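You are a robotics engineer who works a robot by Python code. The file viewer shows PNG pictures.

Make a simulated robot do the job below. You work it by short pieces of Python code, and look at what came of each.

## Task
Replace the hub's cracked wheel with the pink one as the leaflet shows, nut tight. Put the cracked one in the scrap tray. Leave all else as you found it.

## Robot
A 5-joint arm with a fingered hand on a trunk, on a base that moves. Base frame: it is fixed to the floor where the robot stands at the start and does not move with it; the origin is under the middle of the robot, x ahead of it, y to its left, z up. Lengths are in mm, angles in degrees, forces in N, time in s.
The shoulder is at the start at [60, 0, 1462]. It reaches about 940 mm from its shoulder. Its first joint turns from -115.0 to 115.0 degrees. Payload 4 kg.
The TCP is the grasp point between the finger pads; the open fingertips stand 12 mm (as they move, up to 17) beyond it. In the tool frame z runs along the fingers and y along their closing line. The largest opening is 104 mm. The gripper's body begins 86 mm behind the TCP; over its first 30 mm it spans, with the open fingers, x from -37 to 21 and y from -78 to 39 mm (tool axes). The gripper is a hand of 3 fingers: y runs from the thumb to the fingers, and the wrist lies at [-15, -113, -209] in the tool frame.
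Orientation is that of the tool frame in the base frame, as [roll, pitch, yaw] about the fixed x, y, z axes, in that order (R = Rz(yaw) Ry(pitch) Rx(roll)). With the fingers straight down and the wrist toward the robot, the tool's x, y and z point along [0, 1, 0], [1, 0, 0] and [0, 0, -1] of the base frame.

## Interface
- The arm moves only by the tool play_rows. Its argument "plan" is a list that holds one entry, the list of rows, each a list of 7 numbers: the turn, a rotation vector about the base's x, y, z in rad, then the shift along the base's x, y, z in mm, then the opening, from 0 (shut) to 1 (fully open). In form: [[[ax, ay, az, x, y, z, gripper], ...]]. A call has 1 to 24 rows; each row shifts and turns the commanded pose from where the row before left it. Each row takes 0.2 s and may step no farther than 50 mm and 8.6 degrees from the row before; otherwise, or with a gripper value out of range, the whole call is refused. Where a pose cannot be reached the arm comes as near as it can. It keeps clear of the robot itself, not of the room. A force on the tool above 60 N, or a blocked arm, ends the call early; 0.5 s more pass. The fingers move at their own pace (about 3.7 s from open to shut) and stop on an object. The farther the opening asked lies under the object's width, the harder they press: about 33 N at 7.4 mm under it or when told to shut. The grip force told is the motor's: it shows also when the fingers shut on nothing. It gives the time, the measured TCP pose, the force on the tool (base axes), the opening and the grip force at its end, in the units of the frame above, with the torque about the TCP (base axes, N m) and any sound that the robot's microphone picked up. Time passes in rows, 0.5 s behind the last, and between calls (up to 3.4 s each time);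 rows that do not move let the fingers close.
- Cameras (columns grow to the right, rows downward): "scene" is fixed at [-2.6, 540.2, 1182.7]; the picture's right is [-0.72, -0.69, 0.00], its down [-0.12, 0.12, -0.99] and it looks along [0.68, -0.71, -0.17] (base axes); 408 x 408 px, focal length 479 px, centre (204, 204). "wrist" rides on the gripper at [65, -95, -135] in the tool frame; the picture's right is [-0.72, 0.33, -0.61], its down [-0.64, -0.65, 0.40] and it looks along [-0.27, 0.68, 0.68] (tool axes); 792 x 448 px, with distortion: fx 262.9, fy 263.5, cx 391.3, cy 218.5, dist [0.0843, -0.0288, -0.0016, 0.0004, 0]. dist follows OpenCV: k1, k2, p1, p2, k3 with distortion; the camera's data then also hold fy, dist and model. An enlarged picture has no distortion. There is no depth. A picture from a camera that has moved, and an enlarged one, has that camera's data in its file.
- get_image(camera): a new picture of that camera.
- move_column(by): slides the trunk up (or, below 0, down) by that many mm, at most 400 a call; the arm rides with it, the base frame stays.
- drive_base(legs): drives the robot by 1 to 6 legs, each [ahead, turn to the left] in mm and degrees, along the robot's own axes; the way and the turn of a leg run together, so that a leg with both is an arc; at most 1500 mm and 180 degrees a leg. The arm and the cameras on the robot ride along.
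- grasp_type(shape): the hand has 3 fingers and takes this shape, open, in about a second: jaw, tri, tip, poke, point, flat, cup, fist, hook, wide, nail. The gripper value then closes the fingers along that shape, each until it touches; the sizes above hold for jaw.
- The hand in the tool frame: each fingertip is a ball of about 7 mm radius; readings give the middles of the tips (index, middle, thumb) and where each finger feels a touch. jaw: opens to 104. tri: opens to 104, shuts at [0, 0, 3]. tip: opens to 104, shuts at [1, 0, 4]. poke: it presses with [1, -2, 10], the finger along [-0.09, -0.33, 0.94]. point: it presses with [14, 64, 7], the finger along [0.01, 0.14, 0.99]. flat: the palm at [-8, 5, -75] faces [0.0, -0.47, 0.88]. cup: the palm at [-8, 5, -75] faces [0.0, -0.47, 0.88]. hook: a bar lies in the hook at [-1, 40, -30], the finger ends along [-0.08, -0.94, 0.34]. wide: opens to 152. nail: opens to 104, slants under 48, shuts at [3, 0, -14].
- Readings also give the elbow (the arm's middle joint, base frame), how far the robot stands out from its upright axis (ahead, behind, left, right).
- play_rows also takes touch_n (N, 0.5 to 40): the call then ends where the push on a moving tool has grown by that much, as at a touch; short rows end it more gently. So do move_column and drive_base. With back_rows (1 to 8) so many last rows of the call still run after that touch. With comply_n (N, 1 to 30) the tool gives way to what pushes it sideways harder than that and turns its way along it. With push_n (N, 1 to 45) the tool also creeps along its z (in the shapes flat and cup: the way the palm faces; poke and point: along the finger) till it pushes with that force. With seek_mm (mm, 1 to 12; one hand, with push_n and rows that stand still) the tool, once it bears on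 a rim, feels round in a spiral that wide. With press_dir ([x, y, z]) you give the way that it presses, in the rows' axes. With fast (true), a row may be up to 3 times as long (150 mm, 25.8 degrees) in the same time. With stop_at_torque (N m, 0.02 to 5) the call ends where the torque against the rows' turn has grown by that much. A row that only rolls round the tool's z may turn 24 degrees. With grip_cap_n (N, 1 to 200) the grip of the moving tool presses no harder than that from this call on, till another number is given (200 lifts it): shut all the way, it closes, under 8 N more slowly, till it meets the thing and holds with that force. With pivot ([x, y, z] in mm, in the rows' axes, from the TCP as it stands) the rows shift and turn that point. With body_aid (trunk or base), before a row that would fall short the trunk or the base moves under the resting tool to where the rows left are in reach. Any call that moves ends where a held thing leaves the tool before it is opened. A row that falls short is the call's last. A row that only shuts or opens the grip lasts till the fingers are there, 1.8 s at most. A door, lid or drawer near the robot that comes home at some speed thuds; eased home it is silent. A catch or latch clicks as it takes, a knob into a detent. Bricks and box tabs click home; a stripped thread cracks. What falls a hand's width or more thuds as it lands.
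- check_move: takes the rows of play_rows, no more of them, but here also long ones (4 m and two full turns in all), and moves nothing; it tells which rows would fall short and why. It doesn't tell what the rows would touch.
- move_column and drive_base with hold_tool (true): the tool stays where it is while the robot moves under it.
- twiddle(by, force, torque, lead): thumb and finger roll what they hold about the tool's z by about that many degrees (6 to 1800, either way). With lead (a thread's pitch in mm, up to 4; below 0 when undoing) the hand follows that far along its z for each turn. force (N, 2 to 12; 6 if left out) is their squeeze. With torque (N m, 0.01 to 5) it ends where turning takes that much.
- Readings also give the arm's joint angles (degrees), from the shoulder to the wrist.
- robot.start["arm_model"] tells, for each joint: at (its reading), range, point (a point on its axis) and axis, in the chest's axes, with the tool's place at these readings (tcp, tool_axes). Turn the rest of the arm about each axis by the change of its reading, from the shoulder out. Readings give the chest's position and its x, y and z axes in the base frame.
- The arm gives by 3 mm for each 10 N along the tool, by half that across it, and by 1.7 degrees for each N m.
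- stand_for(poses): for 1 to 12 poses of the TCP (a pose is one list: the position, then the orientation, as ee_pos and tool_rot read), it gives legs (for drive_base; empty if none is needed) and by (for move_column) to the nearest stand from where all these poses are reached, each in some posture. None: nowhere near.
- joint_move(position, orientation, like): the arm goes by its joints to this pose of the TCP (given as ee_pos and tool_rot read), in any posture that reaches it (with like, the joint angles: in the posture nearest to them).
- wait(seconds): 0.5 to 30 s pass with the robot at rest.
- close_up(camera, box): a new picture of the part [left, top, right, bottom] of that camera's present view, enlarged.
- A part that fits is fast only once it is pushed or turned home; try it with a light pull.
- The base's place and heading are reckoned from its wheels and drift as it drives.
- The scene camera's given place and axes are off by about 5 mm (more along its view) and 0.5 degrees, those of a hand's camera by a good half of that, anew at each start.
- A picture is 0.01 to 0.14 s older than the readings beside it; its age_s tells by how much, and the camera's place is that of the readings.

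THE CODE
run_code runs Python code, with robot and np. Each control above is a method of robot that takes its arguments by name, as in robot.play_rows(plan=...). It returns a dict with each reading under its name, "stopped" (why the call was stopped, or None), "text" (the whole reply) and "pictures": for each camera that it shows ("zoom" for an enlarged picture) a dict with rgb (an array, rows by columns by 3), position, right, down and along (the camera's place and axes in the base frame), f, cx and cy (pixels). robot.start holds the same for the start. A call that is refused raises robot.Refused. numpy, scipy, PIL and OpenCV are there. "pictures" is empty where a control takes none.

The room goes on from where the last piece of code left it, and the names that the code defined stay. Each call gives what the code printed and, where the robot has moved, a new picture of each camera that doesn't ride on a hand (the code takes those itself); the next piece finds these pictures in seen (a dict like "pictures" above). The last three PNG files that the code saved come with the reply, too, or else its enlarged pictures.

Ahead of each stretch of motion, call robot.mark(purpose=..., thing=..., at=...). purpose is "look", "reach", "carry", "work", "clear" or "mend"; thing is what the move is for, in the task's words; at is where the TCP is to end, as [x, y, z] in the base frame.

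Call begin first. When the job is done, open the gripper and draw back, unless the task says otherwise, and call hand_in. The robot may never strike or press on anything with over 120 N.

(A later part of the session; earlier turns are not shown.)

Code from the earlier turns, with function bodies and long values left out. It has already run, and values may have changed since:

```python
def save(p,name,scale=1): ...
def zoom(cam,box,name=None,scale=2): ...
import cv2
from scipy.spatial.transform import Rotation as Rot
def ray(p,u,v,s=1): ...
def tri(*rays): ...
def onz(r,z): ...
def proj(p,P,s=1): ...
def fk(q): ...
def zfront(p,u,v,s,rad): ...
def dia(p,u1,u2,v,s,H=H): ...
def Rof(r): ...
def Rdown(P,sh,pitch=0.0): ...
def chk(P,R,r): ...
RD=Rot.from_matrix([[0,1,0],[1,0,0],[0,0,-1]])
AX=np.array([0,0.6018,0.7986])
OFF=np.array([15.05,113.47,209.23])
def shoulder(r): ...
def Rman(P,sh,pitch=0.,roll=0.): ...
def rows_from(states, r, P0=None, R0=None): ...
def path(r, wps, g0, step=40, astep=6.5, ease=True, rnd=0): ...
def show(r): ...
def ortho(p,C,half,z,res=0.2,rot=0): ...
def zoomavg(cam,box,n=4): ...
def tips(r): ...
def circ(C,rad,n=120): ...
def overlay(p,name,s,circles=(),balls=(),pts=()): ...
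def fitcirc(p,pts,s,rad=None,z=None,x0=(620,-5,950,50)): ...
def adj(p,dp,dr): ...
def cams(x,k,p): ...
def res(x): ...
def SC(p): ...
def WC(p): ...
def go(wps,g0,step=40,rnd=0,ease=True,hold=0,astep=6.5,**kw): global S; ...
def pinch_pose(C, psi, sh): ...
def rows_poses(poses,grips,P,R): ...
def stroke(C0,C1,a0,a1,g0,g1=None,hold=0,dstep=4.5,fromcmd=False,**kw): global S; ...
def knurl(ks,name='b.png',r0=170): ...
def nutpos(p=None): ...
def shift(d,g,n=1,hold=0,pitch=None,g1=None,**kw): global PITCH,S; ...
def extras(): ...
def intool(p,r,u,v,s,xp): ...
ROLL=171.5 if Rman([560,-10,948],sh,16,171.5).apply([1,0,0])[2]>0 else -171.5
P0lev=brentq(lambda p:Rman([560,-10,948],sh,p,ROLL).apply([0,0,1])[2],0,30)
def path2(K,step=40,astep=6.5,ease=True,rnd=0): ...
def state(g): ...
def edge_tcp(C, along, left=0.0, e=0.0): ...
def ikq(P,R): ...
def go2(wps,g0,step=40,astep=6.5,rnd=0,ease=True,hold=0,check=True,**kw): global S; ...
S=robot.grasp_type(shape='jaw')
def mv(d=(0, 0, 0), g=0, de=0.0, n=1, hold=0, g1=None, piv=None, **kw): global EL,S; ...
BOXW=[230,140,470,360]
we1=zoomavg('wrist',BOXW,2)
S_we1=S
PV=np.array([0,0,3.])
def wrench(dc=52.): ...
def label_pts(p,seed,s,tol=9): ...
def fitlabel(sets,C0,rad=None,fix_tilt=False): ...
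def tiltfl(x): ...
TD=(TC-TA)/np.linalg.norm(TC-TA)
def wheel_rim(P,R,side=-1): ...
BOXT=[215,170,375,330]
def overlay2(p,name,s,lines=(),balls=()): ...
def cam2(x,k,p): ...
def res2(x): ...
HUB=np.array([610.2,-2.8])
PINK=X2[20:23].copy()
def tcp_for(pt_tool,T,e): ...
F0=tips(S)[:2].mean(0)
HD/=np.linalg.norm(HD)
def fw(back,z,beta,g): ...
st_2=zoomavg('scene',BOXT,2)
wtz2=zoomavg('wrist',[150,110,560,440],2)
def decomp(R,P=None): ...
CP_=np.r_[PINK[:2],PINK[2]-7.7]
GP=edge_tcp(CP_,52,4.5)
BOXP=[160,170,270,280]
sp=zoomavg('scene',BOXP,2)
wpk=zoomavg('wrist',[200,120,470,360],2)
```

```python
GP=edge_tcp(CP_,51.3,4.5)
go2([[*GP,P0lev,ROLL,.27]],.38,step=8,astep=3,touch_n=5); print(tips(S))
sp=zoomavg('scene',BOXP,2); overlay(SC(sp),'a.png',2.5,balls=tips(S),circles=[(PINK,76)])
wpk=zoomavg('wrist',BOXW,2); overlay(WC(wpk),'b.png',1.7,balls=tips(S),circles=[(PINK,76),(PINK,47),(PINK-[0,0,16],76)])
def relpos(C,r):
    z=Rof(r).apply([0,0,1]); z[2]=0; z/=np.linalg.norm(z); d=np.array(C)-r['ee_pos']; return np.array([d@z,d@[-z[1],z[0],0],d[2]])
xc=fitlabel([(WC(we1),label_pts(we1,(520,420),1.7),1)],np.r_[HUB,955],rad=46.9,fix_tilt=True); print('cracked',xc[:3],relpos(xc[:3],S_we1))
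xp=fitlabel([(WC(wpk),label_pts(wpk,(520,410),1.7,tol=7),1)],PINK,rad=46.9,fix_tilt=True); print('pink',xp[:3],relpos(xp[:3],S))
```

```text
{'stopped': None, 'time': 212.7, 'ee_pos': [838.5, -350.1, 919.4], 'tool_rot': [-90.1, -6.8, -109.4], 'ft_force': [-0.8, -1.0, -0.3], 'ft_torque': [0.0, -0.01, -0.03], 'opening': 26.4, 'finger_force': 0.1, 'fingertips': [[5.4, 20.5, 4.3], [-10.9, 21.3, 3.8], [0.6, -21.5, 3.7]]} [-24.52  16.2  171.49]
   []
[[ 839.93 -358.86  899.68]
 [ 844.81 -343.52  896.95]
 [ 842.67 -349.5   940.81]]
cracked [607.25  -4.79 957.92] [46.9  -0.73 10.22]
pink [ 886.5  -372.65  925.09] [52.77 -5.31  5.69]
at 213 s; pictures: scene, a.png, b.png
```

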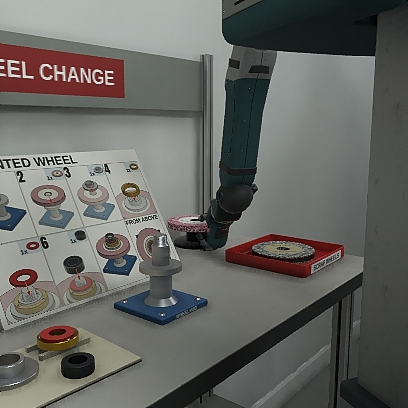

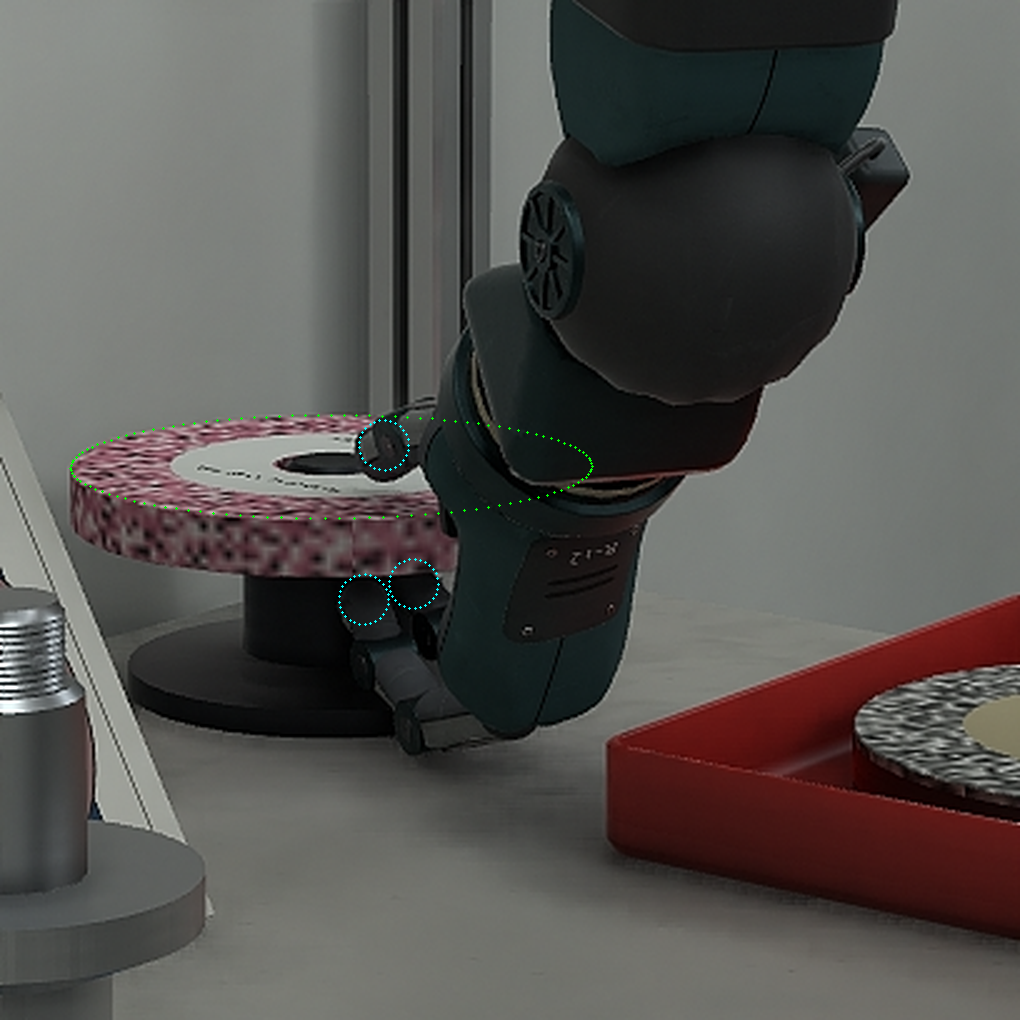

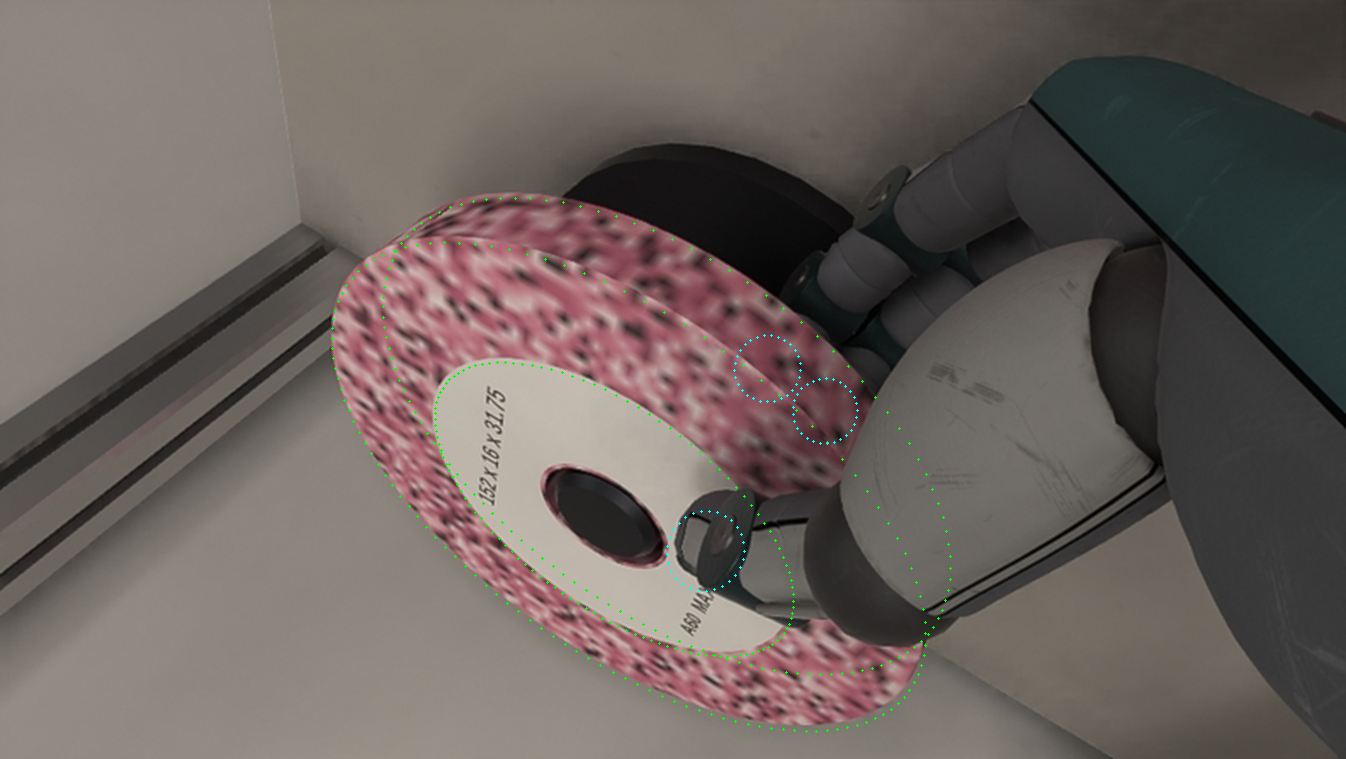

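```python
mv([0,0,-1.1],g=.2,hold=3,g1=0,grip_cap_n=200); wrench()
robot.mark(purpose='carry',thing='pink wheel',at=[560,-13,948])
if S['finger_force']>28:
    mv([0,0,4],de=7.8,n=6,piv=PV,hold=2); wrench()
sp=zoomavg('scene',BOXP,2); overlay(SC(sp),'a.png',2.5,circles=[(PINK+[0,0,2],76)])
wpk2=zoomavg('wrist',BOXW,2); overlay(WC(wpk2),'b.png',1.7,circles=[(PINK+[0,0,2],76)])
```

```text
{'stopped': None, 'time': 214.6, 'ee_pos': [837.3, -349.5, 917.2], 'tool_rot': [-90.2, -6.8, -109.5], 'ft_force': [-0.7, 0.6, 0.4], 'ft_torque': [0.07, 0.02, -0.02], 'opening': 9.9, 'finger_force': 32.9, 'fingertips': [[7.2, 12.4, 4.6], [-10.1, 10.2, 4.4], [1.4, -13.7, 2.2]]} [-24.64  16.1  171.48]
   ['mean force: [-0.31, -0.28, -0.17]', 'touch: [[7.6, 7.9, 4.3], [-8.4, 5.6, 4.2], [0.8, -9.4, 2.2]]']
   elev -0.2  F(fwd,left,up) [-0.2  -0.37 -0.17]  T tcp [ 0.06  0.04 -0.02]  T centre [ 0.06  0.03 -0.  ]
{'stopped': None, 'time': 216.5, 'ee_pos': [838.1, -349.6, 918.1], 'tool_rot': [-82.7, -7.3, -110.7], 'ft_force': [-0.6, 0.3, -6.3], 'ft_torque': [0.11, 0.31, 0.0], 'opening': 8.8, 'finger_force': 33.0, 'fingertips': [[5.9, 10.6, 3.5], [-12.1, 8.6, 3.6], [0.5, -15.2, 3.0]]} [-24.85  23.56 171.6 ]
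   ['mean force: [-0.17, -0.63, -6.14]', 'touch: [[7.0, 6.6, 4.4], [-12.2, 4.7, 3.8], [-0.4, -11.5, 2.3]]']
   elev 7.2  F(fwd,left,up) [ 0.05 -0.65 -6.14]  T tcp [-0.    0.33  0.  ]  T centre [-0.    0.01  0.03]
at 217 s; pictures: scene, a.png, b.png
```

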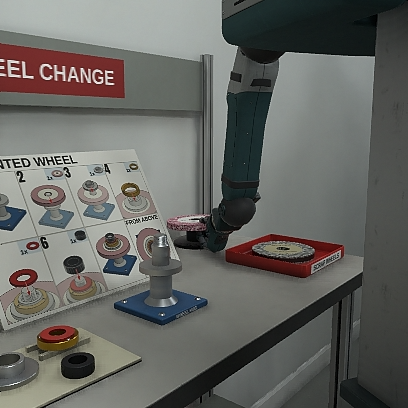

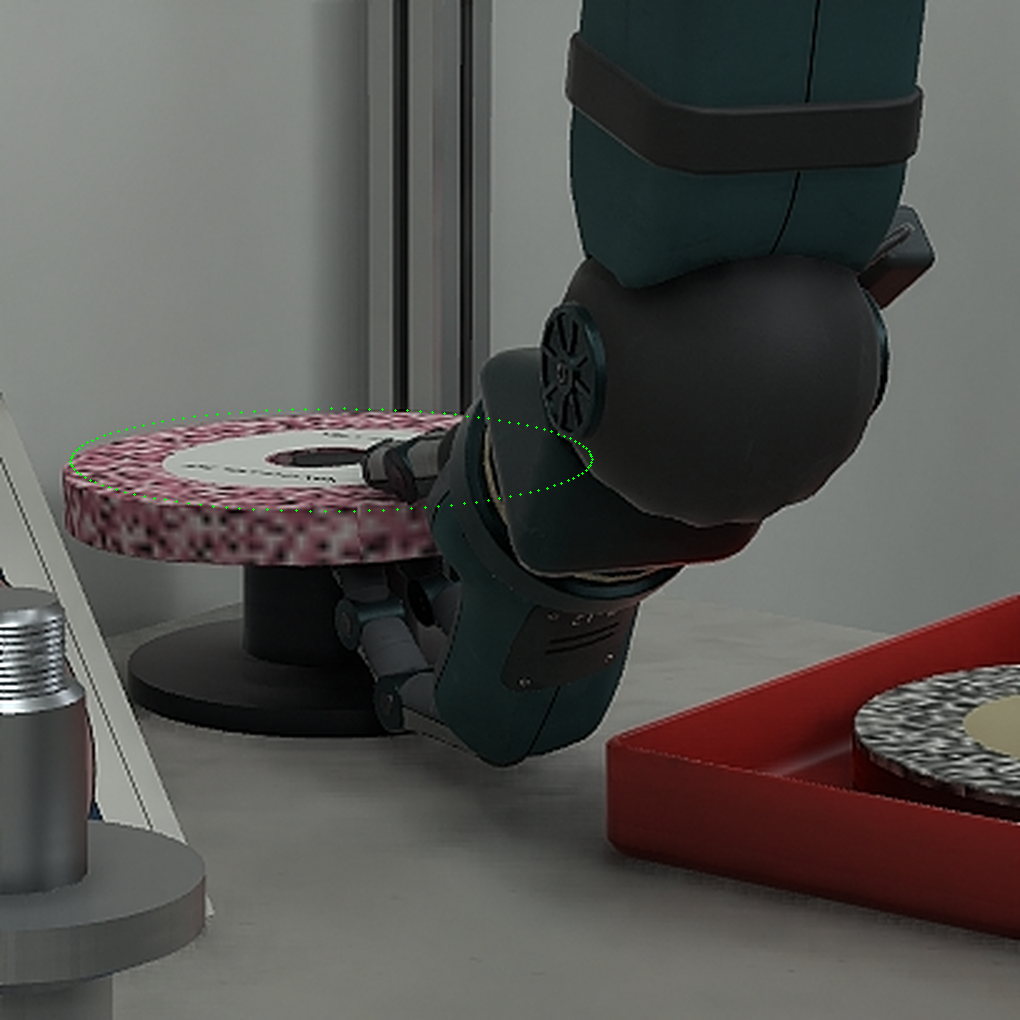

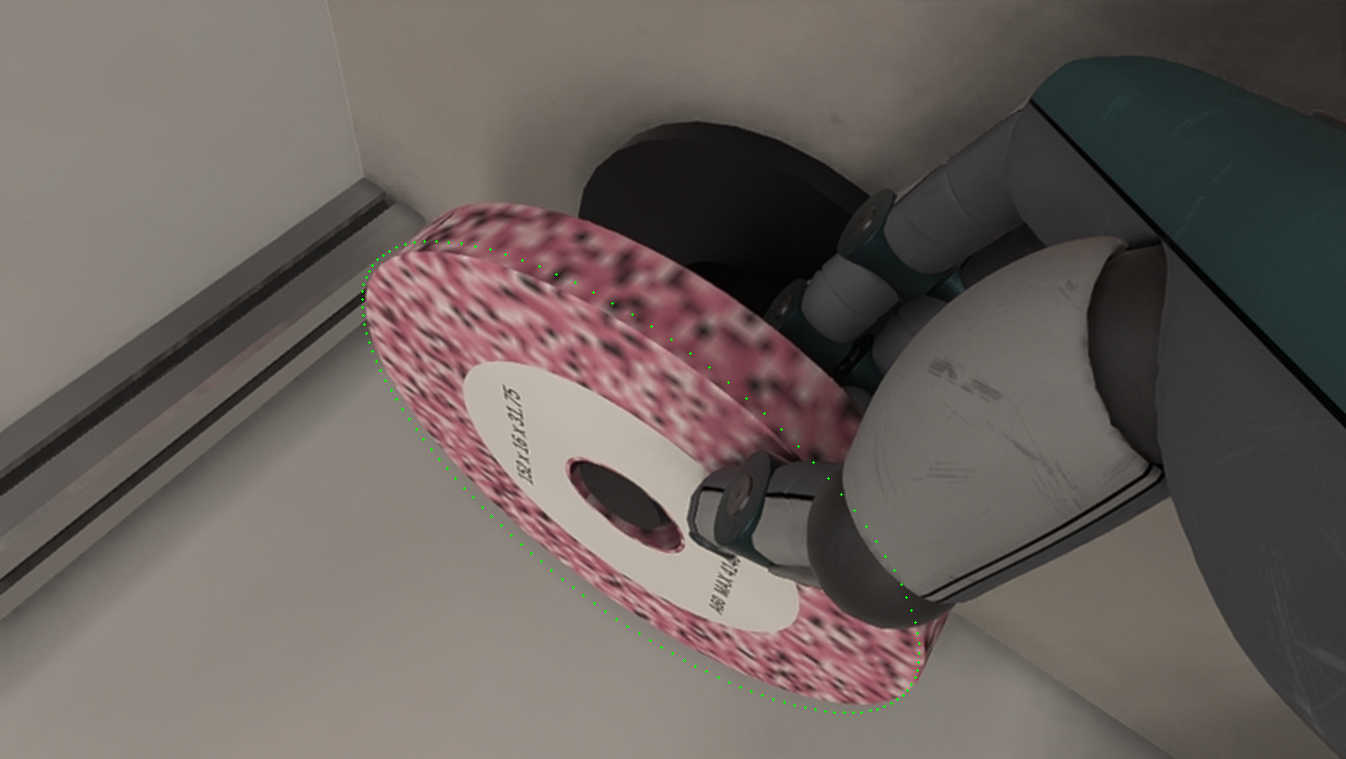

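```python
mv([-.5,-1.2,6],de=1.2,n=3,piv=PV,touch_n=5); wrench()
if S['stopped'] is None: mv([0,0,20],n=5,touch_n=5); wrench()
sp=zoomavg('scene',BOXP,2); overlay(SC(sp),'a.png',2.5)
wpk2=zoomavg('wrist',BOXW,2); overlay(WC(wpk2),'b.png',1.7)
```

```text
{'stopped': None, 'time': 217.6, 'ee_pos': [838.8, -351.8, 926.9], 'tool_rot': [-81.4, -7.5, -110.7], 'ft_force': [0.0, 0.2, -6.7], 'ft_torque': [0.09, 0.28, 0.0], 'opening': 8.9, 'finger_force': 32.7, 'fingertips': [[6.5, 11.3, 4.0], [-10.1, 10.3, 3.2], [0.3, -14.8, 2.2]]} [-24.74  24.86 171.48]
   ['touch: [[7.5, 6.7, 4.0], [-9.7, 6.0, 3.8], [0.1, -10.7, 2.0]]']
   elev 8.5  F(fwd,left,up) [-0.07  0.19 -6.7 ]  T tcp [-0.01  0.29  0.  ]  T centre [-0.01 -0.05 -0.01]
{'stopped': None, 'time': 219.0, 'ee_pos': [837.5, -352.1, 947.0], 'tool_rot': [-81.2, -7.5, -110.9], 'ft_force': [0.8, -0.1, -6.3], 'ft_torque': [0.11, 0.29, 0.02], 'opening': 8.7, 'finger_force': 32.9, 'fingertips': [[6.5, 11.3, 4.0], [-10.1, 10.3, 3.2], [0.3, -14.8, 2.2]]} [-24.9   25.06 171.5 ]
   ['touch: [[6.7, 6.9, 3.6], [-10.5, 6.4, 4.0], [0.9, -10.7, 2.6]]']
   elev 8.7  F(fwd,left,up) [ 0.79  0.18 -6.3 ]  T tcp [0.01 0.31 0.02]  T centre [ 0.01 -0.02  0.01]
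at 219 s; pictures: scene, a.png, b.png
```

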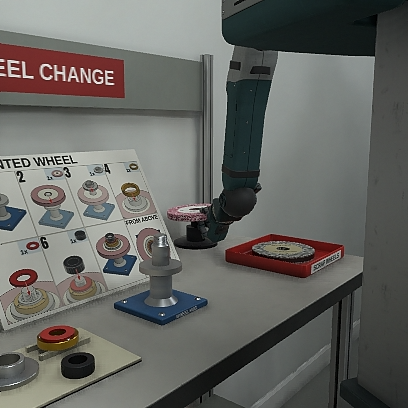

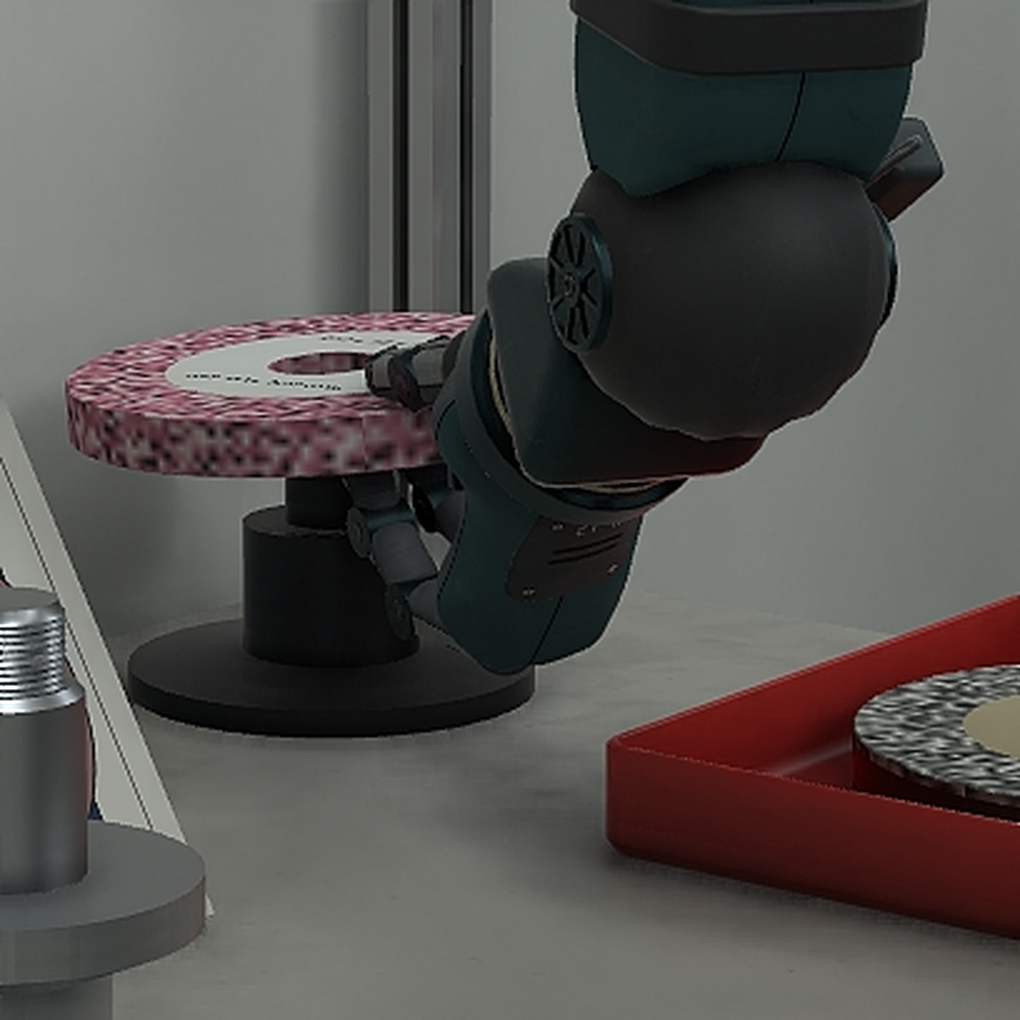

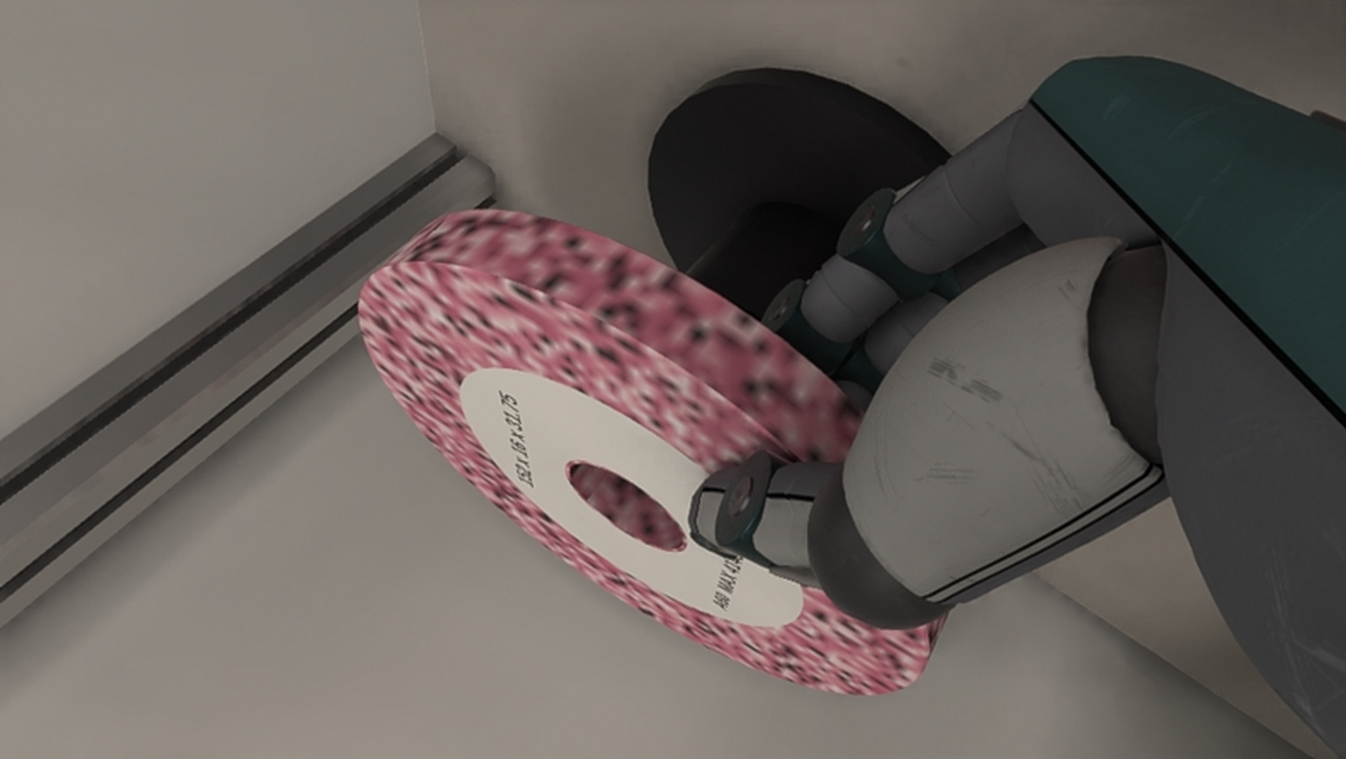

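```python
OV=edge_tcp(np.r_[HUB,1009],51.5,4.5,9.3); print(OV)
go2([[812,-349,1000,P0lev+9.3,ROLL,0],[640,-270,1020,P0lev+9.3,ROLL,0],[OV[0]+4,OV[1]-30,1018,P0lev+9.3,ROLL,0],[*OV,P0lev+9.3,ROLL,0]],0,step=28,astep=4.5,rnd=2); wrench()
BOXQ=[108,185,213,290]
def seed_of(p,P): return proj(p,P)[0]
def measure_pink(show_=True):
    s_=zoomavg('scene',BOXQ,2); w_=zoomavg('wrist',BOXW,2)
    z=Rof(S).apply([0,0,1]); z[2]=0; z/=np.linalg.norm(z); l=np.array([-z[1],z[0],0]); C0=np.array(S['ee_pos'])+51.5*z-4.5*l+[0,0,10]
    a=label_pts(s_,seed_of(SC(s_),C0+26*z+30*l),1,tol=6); b=label_pts(w_,(560,410),1.7,tol=7)
    x=fitlabel([(SC(s_),a,1),(WC(w_),b,1)],C0); print('label',x,tiltfl(x),' off hub',x[:2]-HUB)
    n=np.array([np.radians(x[3]),np.radians(x[4]),1]); n/=np.linalg.norm(n); a_=np.cross(n,[0,1,0]); a_/=np.linalg.norm(a_); b_=np.cross(n,a_); t=np.linspace(0,2*np.pi,90)
    U=np.outer(np.cos(t),a_)+np.outer(np.sin(t),b_); L=[x[:3]+x[5]*U,x[:3]+76*U,x[:3]-16*n+76*U,np.linspace(np.r_[HUB,875],np.r_[HUB,1020],40),circ(np.r_[HUB,939],38)]
    overlay2(SC(s_),'a.png',2.5,L); overlay2(WC(w_),'b.png',1.7,L); return x
xp=measure_pink()
```

```text
[ 559.64  -13.6  1009.  ]
{'stopped': None, 'time': 223.8, 'ee_pos': [561.1, -14.1, 1009.4], 'tool_rot': [-80.5, -7.7, -74.3], 'ft_force': [0.1, 0.3, -5.9], 'ft_torque': [-0.03, 0.3, 0.01], 'opening': 9.3, 'finger_force': 33.0, 'fingertips': [[4.6, 11.0, 2.6], [-10.9, 10.1, 2.6], [0.3, -14.8, 2.2]]} [ 11.71  25.76 171.33]
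   ['touch: [[6.1, 7.0, 3.5], [-11.8, 5.1, 3.8], [-0.8, -10.8, 2.6]]']
   elev 9.4  F(fwd,left,up) [ 0.18  0.26 -5.9 ]  T tcp [0.06 0.3  0.01]  T centre [ 0.06 -0.01 -0.  ]
label [ 612.69   -0.45 1018.72    0.17    2.15   46.15] far side up -0.8, left side up -2.0  off hub [2.49 2.35]
at 224 s; pictures: scene, a.png, b.png
```

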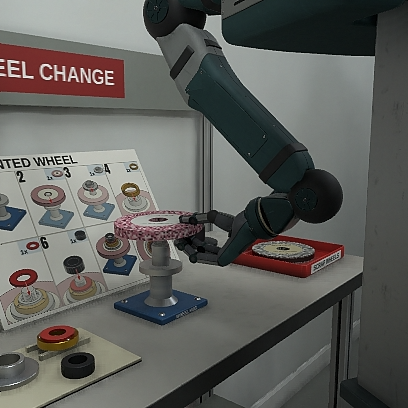

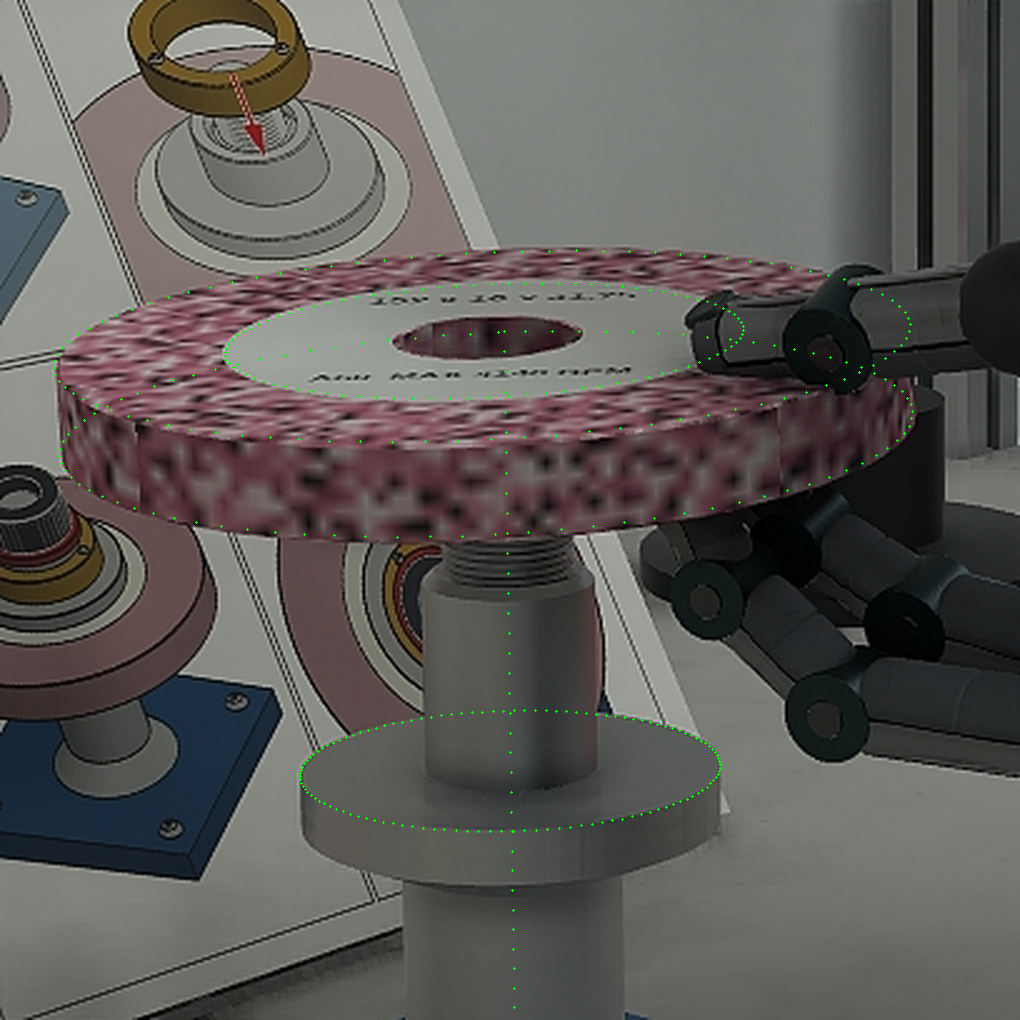

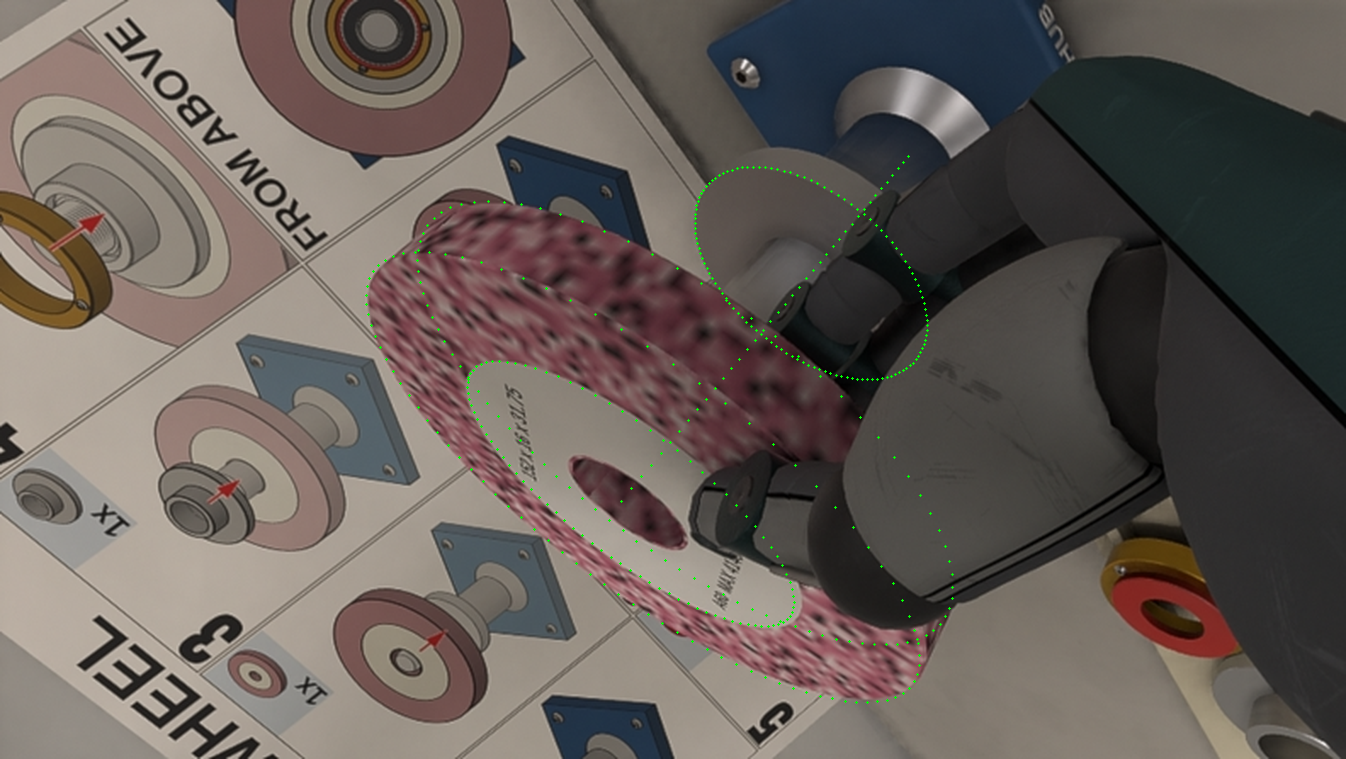

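```python
mv([-2.4,-2.0,-6],de=.4,n=2,piv=PV)
mv([0,0,-16],n=4,touch_n=3); wrench()
BOXQ=[108,200,213,305]
xp=measure_pink()
```

```text
{'stopped': None, 'time': 224.7, 'ee_pos': [556.8, -15.4, 1003.3], 'tool_rot': [-80.0, -7.7, -74.4], 'ft_force': [0.1, -1.1, -6.1], 'ft_torque': [-0.06, 0.33, 0.04], 'opening': 8.9, 'finger_force': 33.3, 'fingertips': [[6.7, 11.4, 3.3], [-11.7, 11.1, 3.3], [0.3, -14.8, 2.2]]} [ 11.69  26.26 171.37]
   ['touch: [[6.6, 7.1, 3.8], [-10.4, 5.6, 5.7], [-1.9, -10.3, 2.3]]']
{'stopped': None, 'time': 226.1, 'ee_pos': [556.8, -15.4, 986.7], 'tool_rot': [-79.8, -7.8, -74.3], 'ft_force': [-0.1, 0.5, -5.6], 'ft_torque': [-0.08, 0.3, 0.0], 'opening': 8.9, 'finger_force': 33.4, 'fingertips': [[5.3, 10.8, 2.7], [-11.7, 11.1, 3.3], [-1.0, -14.8, 2.4]]} [ 11.78  26.46 171.27]
   ['touch: [[5.5, 7.5, 4.0], [-10.3, 5.9, 4.7], [-1.1, -11.3, 2.7]]']
   elev 10.1  F(fwd,left,up) [ 0.05  0.51 -5.6 ]  T tcp [0.01 0.31 0.  ]  T centre [ 0.01  0.02 -0.03]
label [630.22  -4.83 990.66  -6.16   3.43  35.57] far side up 4.9, left side up -5.1  off hub [20.02 -2.03]
at 226 s; pictures: scene, a.png, b.png
```

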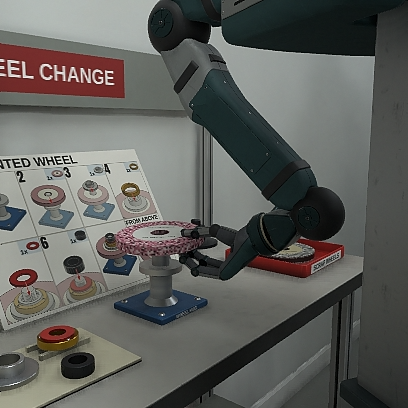

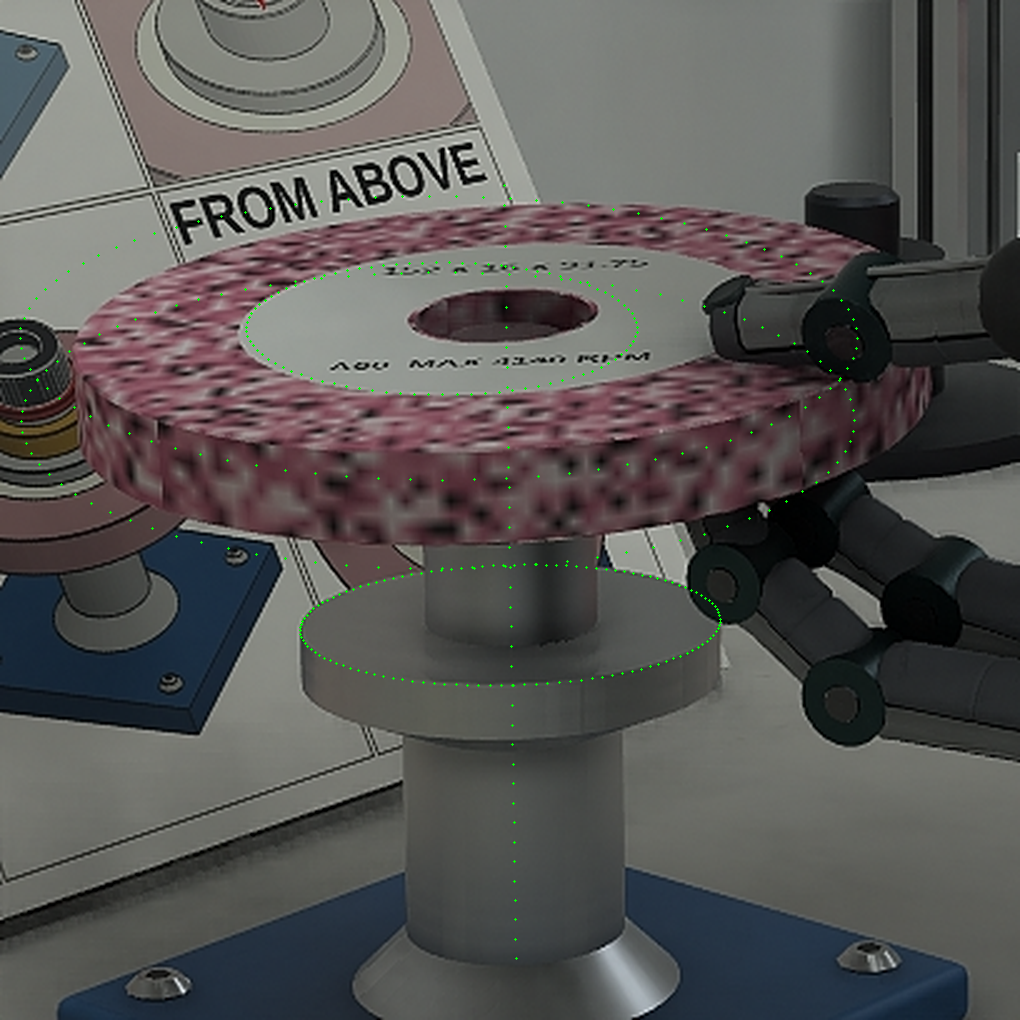

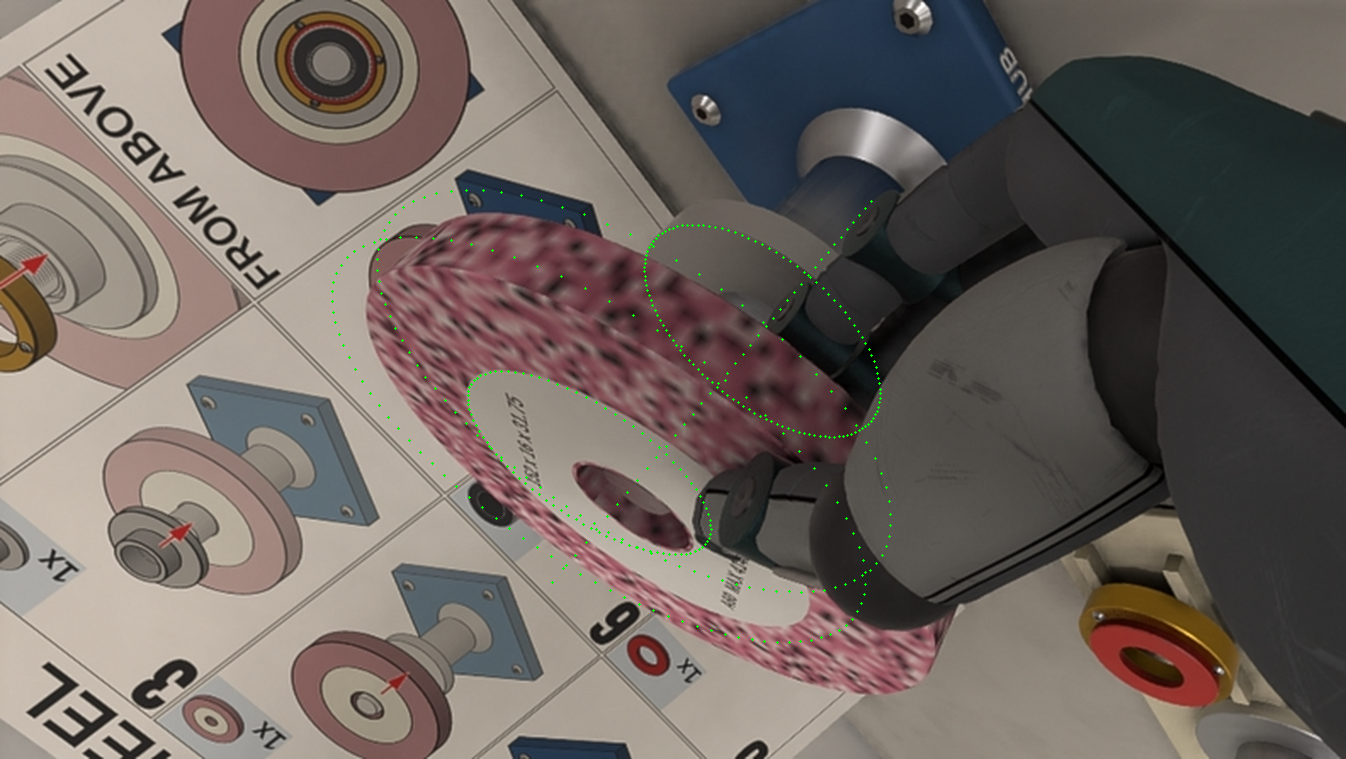

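```python
def white_pts(p,C0):
    lab=cv2.cvtColor(cv2.GaussianBlur(p['rgb'].astype(np.uint8),(3,3),0),cv2.COLOR_RGB2LAB).astype(float)
    roi=np.zeros(lab.shape[:2],np.uint8); cv2.fillConvexPoly(roi,cv2.convexHull(np.vstack([proj(p,circ(C0+[0,0,dz],52)) for dz in(-5,5)]).astype(np.int32)),1)
    Lr=np.percentile(lab[...,0][roi>0],75)
    m=((lab[...,1]<134)&(lab[...,0]>.72*Lr)&(roi>0)).astype(np.uint8)
    m=cv2.morphologyEx(m,cv2.MORPH_OPEN,np.ones((3,3),np.uint8)); n,l,stt,_=cv2.connectedComponentsWithStats(m)
    m=np.isin(l,[i for i in range(1,n) if stt[i,4]>300]).astype(np.uint8)
    ct=np.vstack([c[:,0] for c in cv2.findContours(m,cv2.RETR_EXTERNAL,cv2.CHAIN_APPROX_NONE)[0]])
    pinkn=cv2.dilate((lab[...,1]>138).astype(np.uint8),np.ones((7,7),np.uint8)); cen=proj(p,C0)[0]
    hole=np.zeros_like(roi); cv2.fillConvexPoly(hole,cv2.convexHull(proj(p,circ(C0,28)).astype(np.int32)),1)
    ct=np.array([q for q in ct if pinkn[q[1],q[0]] and not hole[q[1],q[0]]])+.5
    return ct[::max(1,len(ct)//150)]
def measure_pink():
    s_=zoomavg('scene',BOXQ,2); w_=zoomavg('wrist',BOXW,2)
    z=Rof(S).apply([0,0,1]); z[2]=0; z/=np.linalg.norm(z); C0=np.r_[HUB,S['ee_pos'][2]+10]
    a=white_pts(SC(s_),C0); b=white_pts(WC(w_),C0)
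    x=fitlabel([(SC(s_),a,1),(WC(w_),b,1)],C0,rad=46.3); print('label',x,tiltfl(x),' off hub',x[:2]-HUB,len(a),len(b))
    n=np.array([np.radians(x[3]),np.radians(x[4]),1]); n/=np.linalg.norm(n); a_=np.cross(n,[0,1,0]); a_/=np.linalg.norm(a_); b_=np.cross(n,a_); t=np.linspace(0,2*np.pi,90)
    U=np.outer(np.cos(t),a_)+np.outer(np.sin(t),b_); L=[x[:3]+46.5*U,x[:3]+76*U,x[:3]-16*n+76*U,np.linspace(np.r_[HUB,875],np.r_[HUB,1020],40),circ(np.r_[HUB,939],38)]
    print('bottom centre off hub',(x[:3]-16*n)-np.r_[HUB,0])
    overlay2(SC(s_),'a.png',2.5,L); overlay2(WC(w_),'b.png',1.7,L); return x
xp=measure_pink()
```

```text
label [607.75  -0.87 996.7   -1.2    4.09  47.  ] far side up -0.1, left side up -4.3  off hub [-2.45  1.93] 192 190
bottom centre off hub [ -2.11   0.79 980.75]
at 226 s; pictures: a.png, b.png
```

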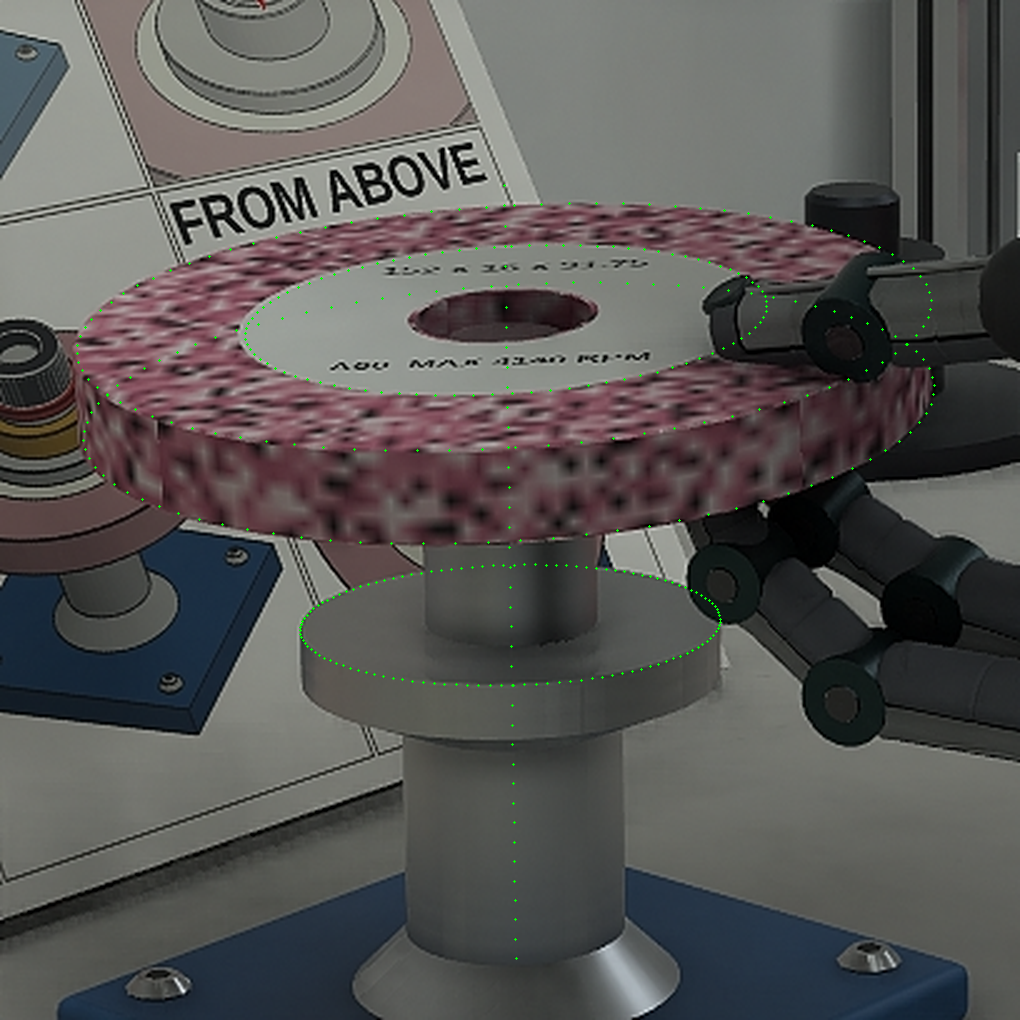

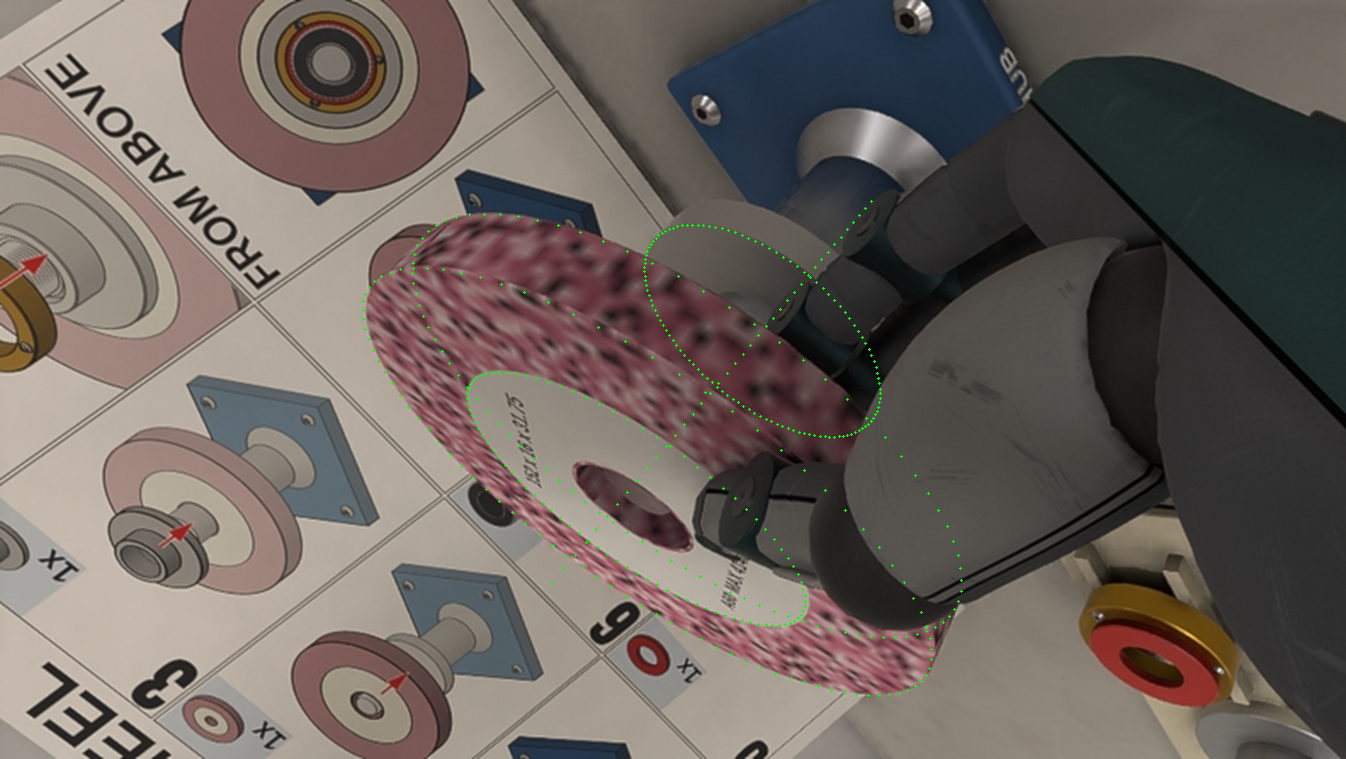

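```python
mv([1.3,-.6,-3],n=1)
mv([0,0,-22],n=8,touch_n=4.5); wrench()
BOXQ=[108,210,213,315]
xp=measure_pink()
```

```text
{'stopped': None, 'time': 226.7, 'ee_pos': [557.6, -16.2, 984.5], 'tool_rot': [-80.1, -7.5, -74.6], 'ft_force': [1.4, -0.2, -5.5], 'ft_torque': [-0.07, 0.31, -0.02], 'opening': 8.9, 'finger_force': 33.0, 'fingertips': [[5.3, 10.8, 2.7], [-11.7, 11.1, 3.3], [-1.0, -14.8, 2.4]]} [ 11.58  26.15 171.58]
   ['touch: [[5.5, 7.3, 3.7], [-10.2, 6.4, 5.7], [-1.2, -11.4, 1.9]]']
{'stopped': "stopped in row 8: the force on the tool changed by as much as was asked; the commanded pose now lies on the row's line, as far along as the tool got", 'time': 228.7, 'ee_pos': [558.4, -16.7, 969.4], 'tool_rot': [-80.0, -7.5, -74.6], 'ft_force': [-0.1, 0.1, -5.5], 'ft_torque': [-0.02, 0.32, 0.0], 'opening': 8.6, 'finger_force': 33.2, 'fingertips': [[5.3, 10.8, 2.7], [-11.7, 11.1, 3.3], [-0.2, -15.3, 1.7]]} [ 11.59  26.25 171.59]
   ['touch: [[6.8, 7.5, 4.3], [-9.8, 6.4, 5.0], [-1.0, -9.6, 2.9]]', "stopped in row 8: the force on the tool changed by as much as was asked; the commanded pose now lies on the row's line, as far along as the tool got"]
   elev 9.9  F(fwd,left,up) [-0.07  0.12 -5.5 ]  T tcp [0.07 0.31 0.  ]  T centre [ 0.07  0.03 -0.01]
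label [610.4   -2.42 979.68  -2.62   2.81  47.  ] far side up 1.7, left side up -3.4  off hub [0.2  0.38] 171 192
bottom centre off hub [  0.93  -0.4  963.71]
at 229 s; pictures: scene, a.png, b.png
```

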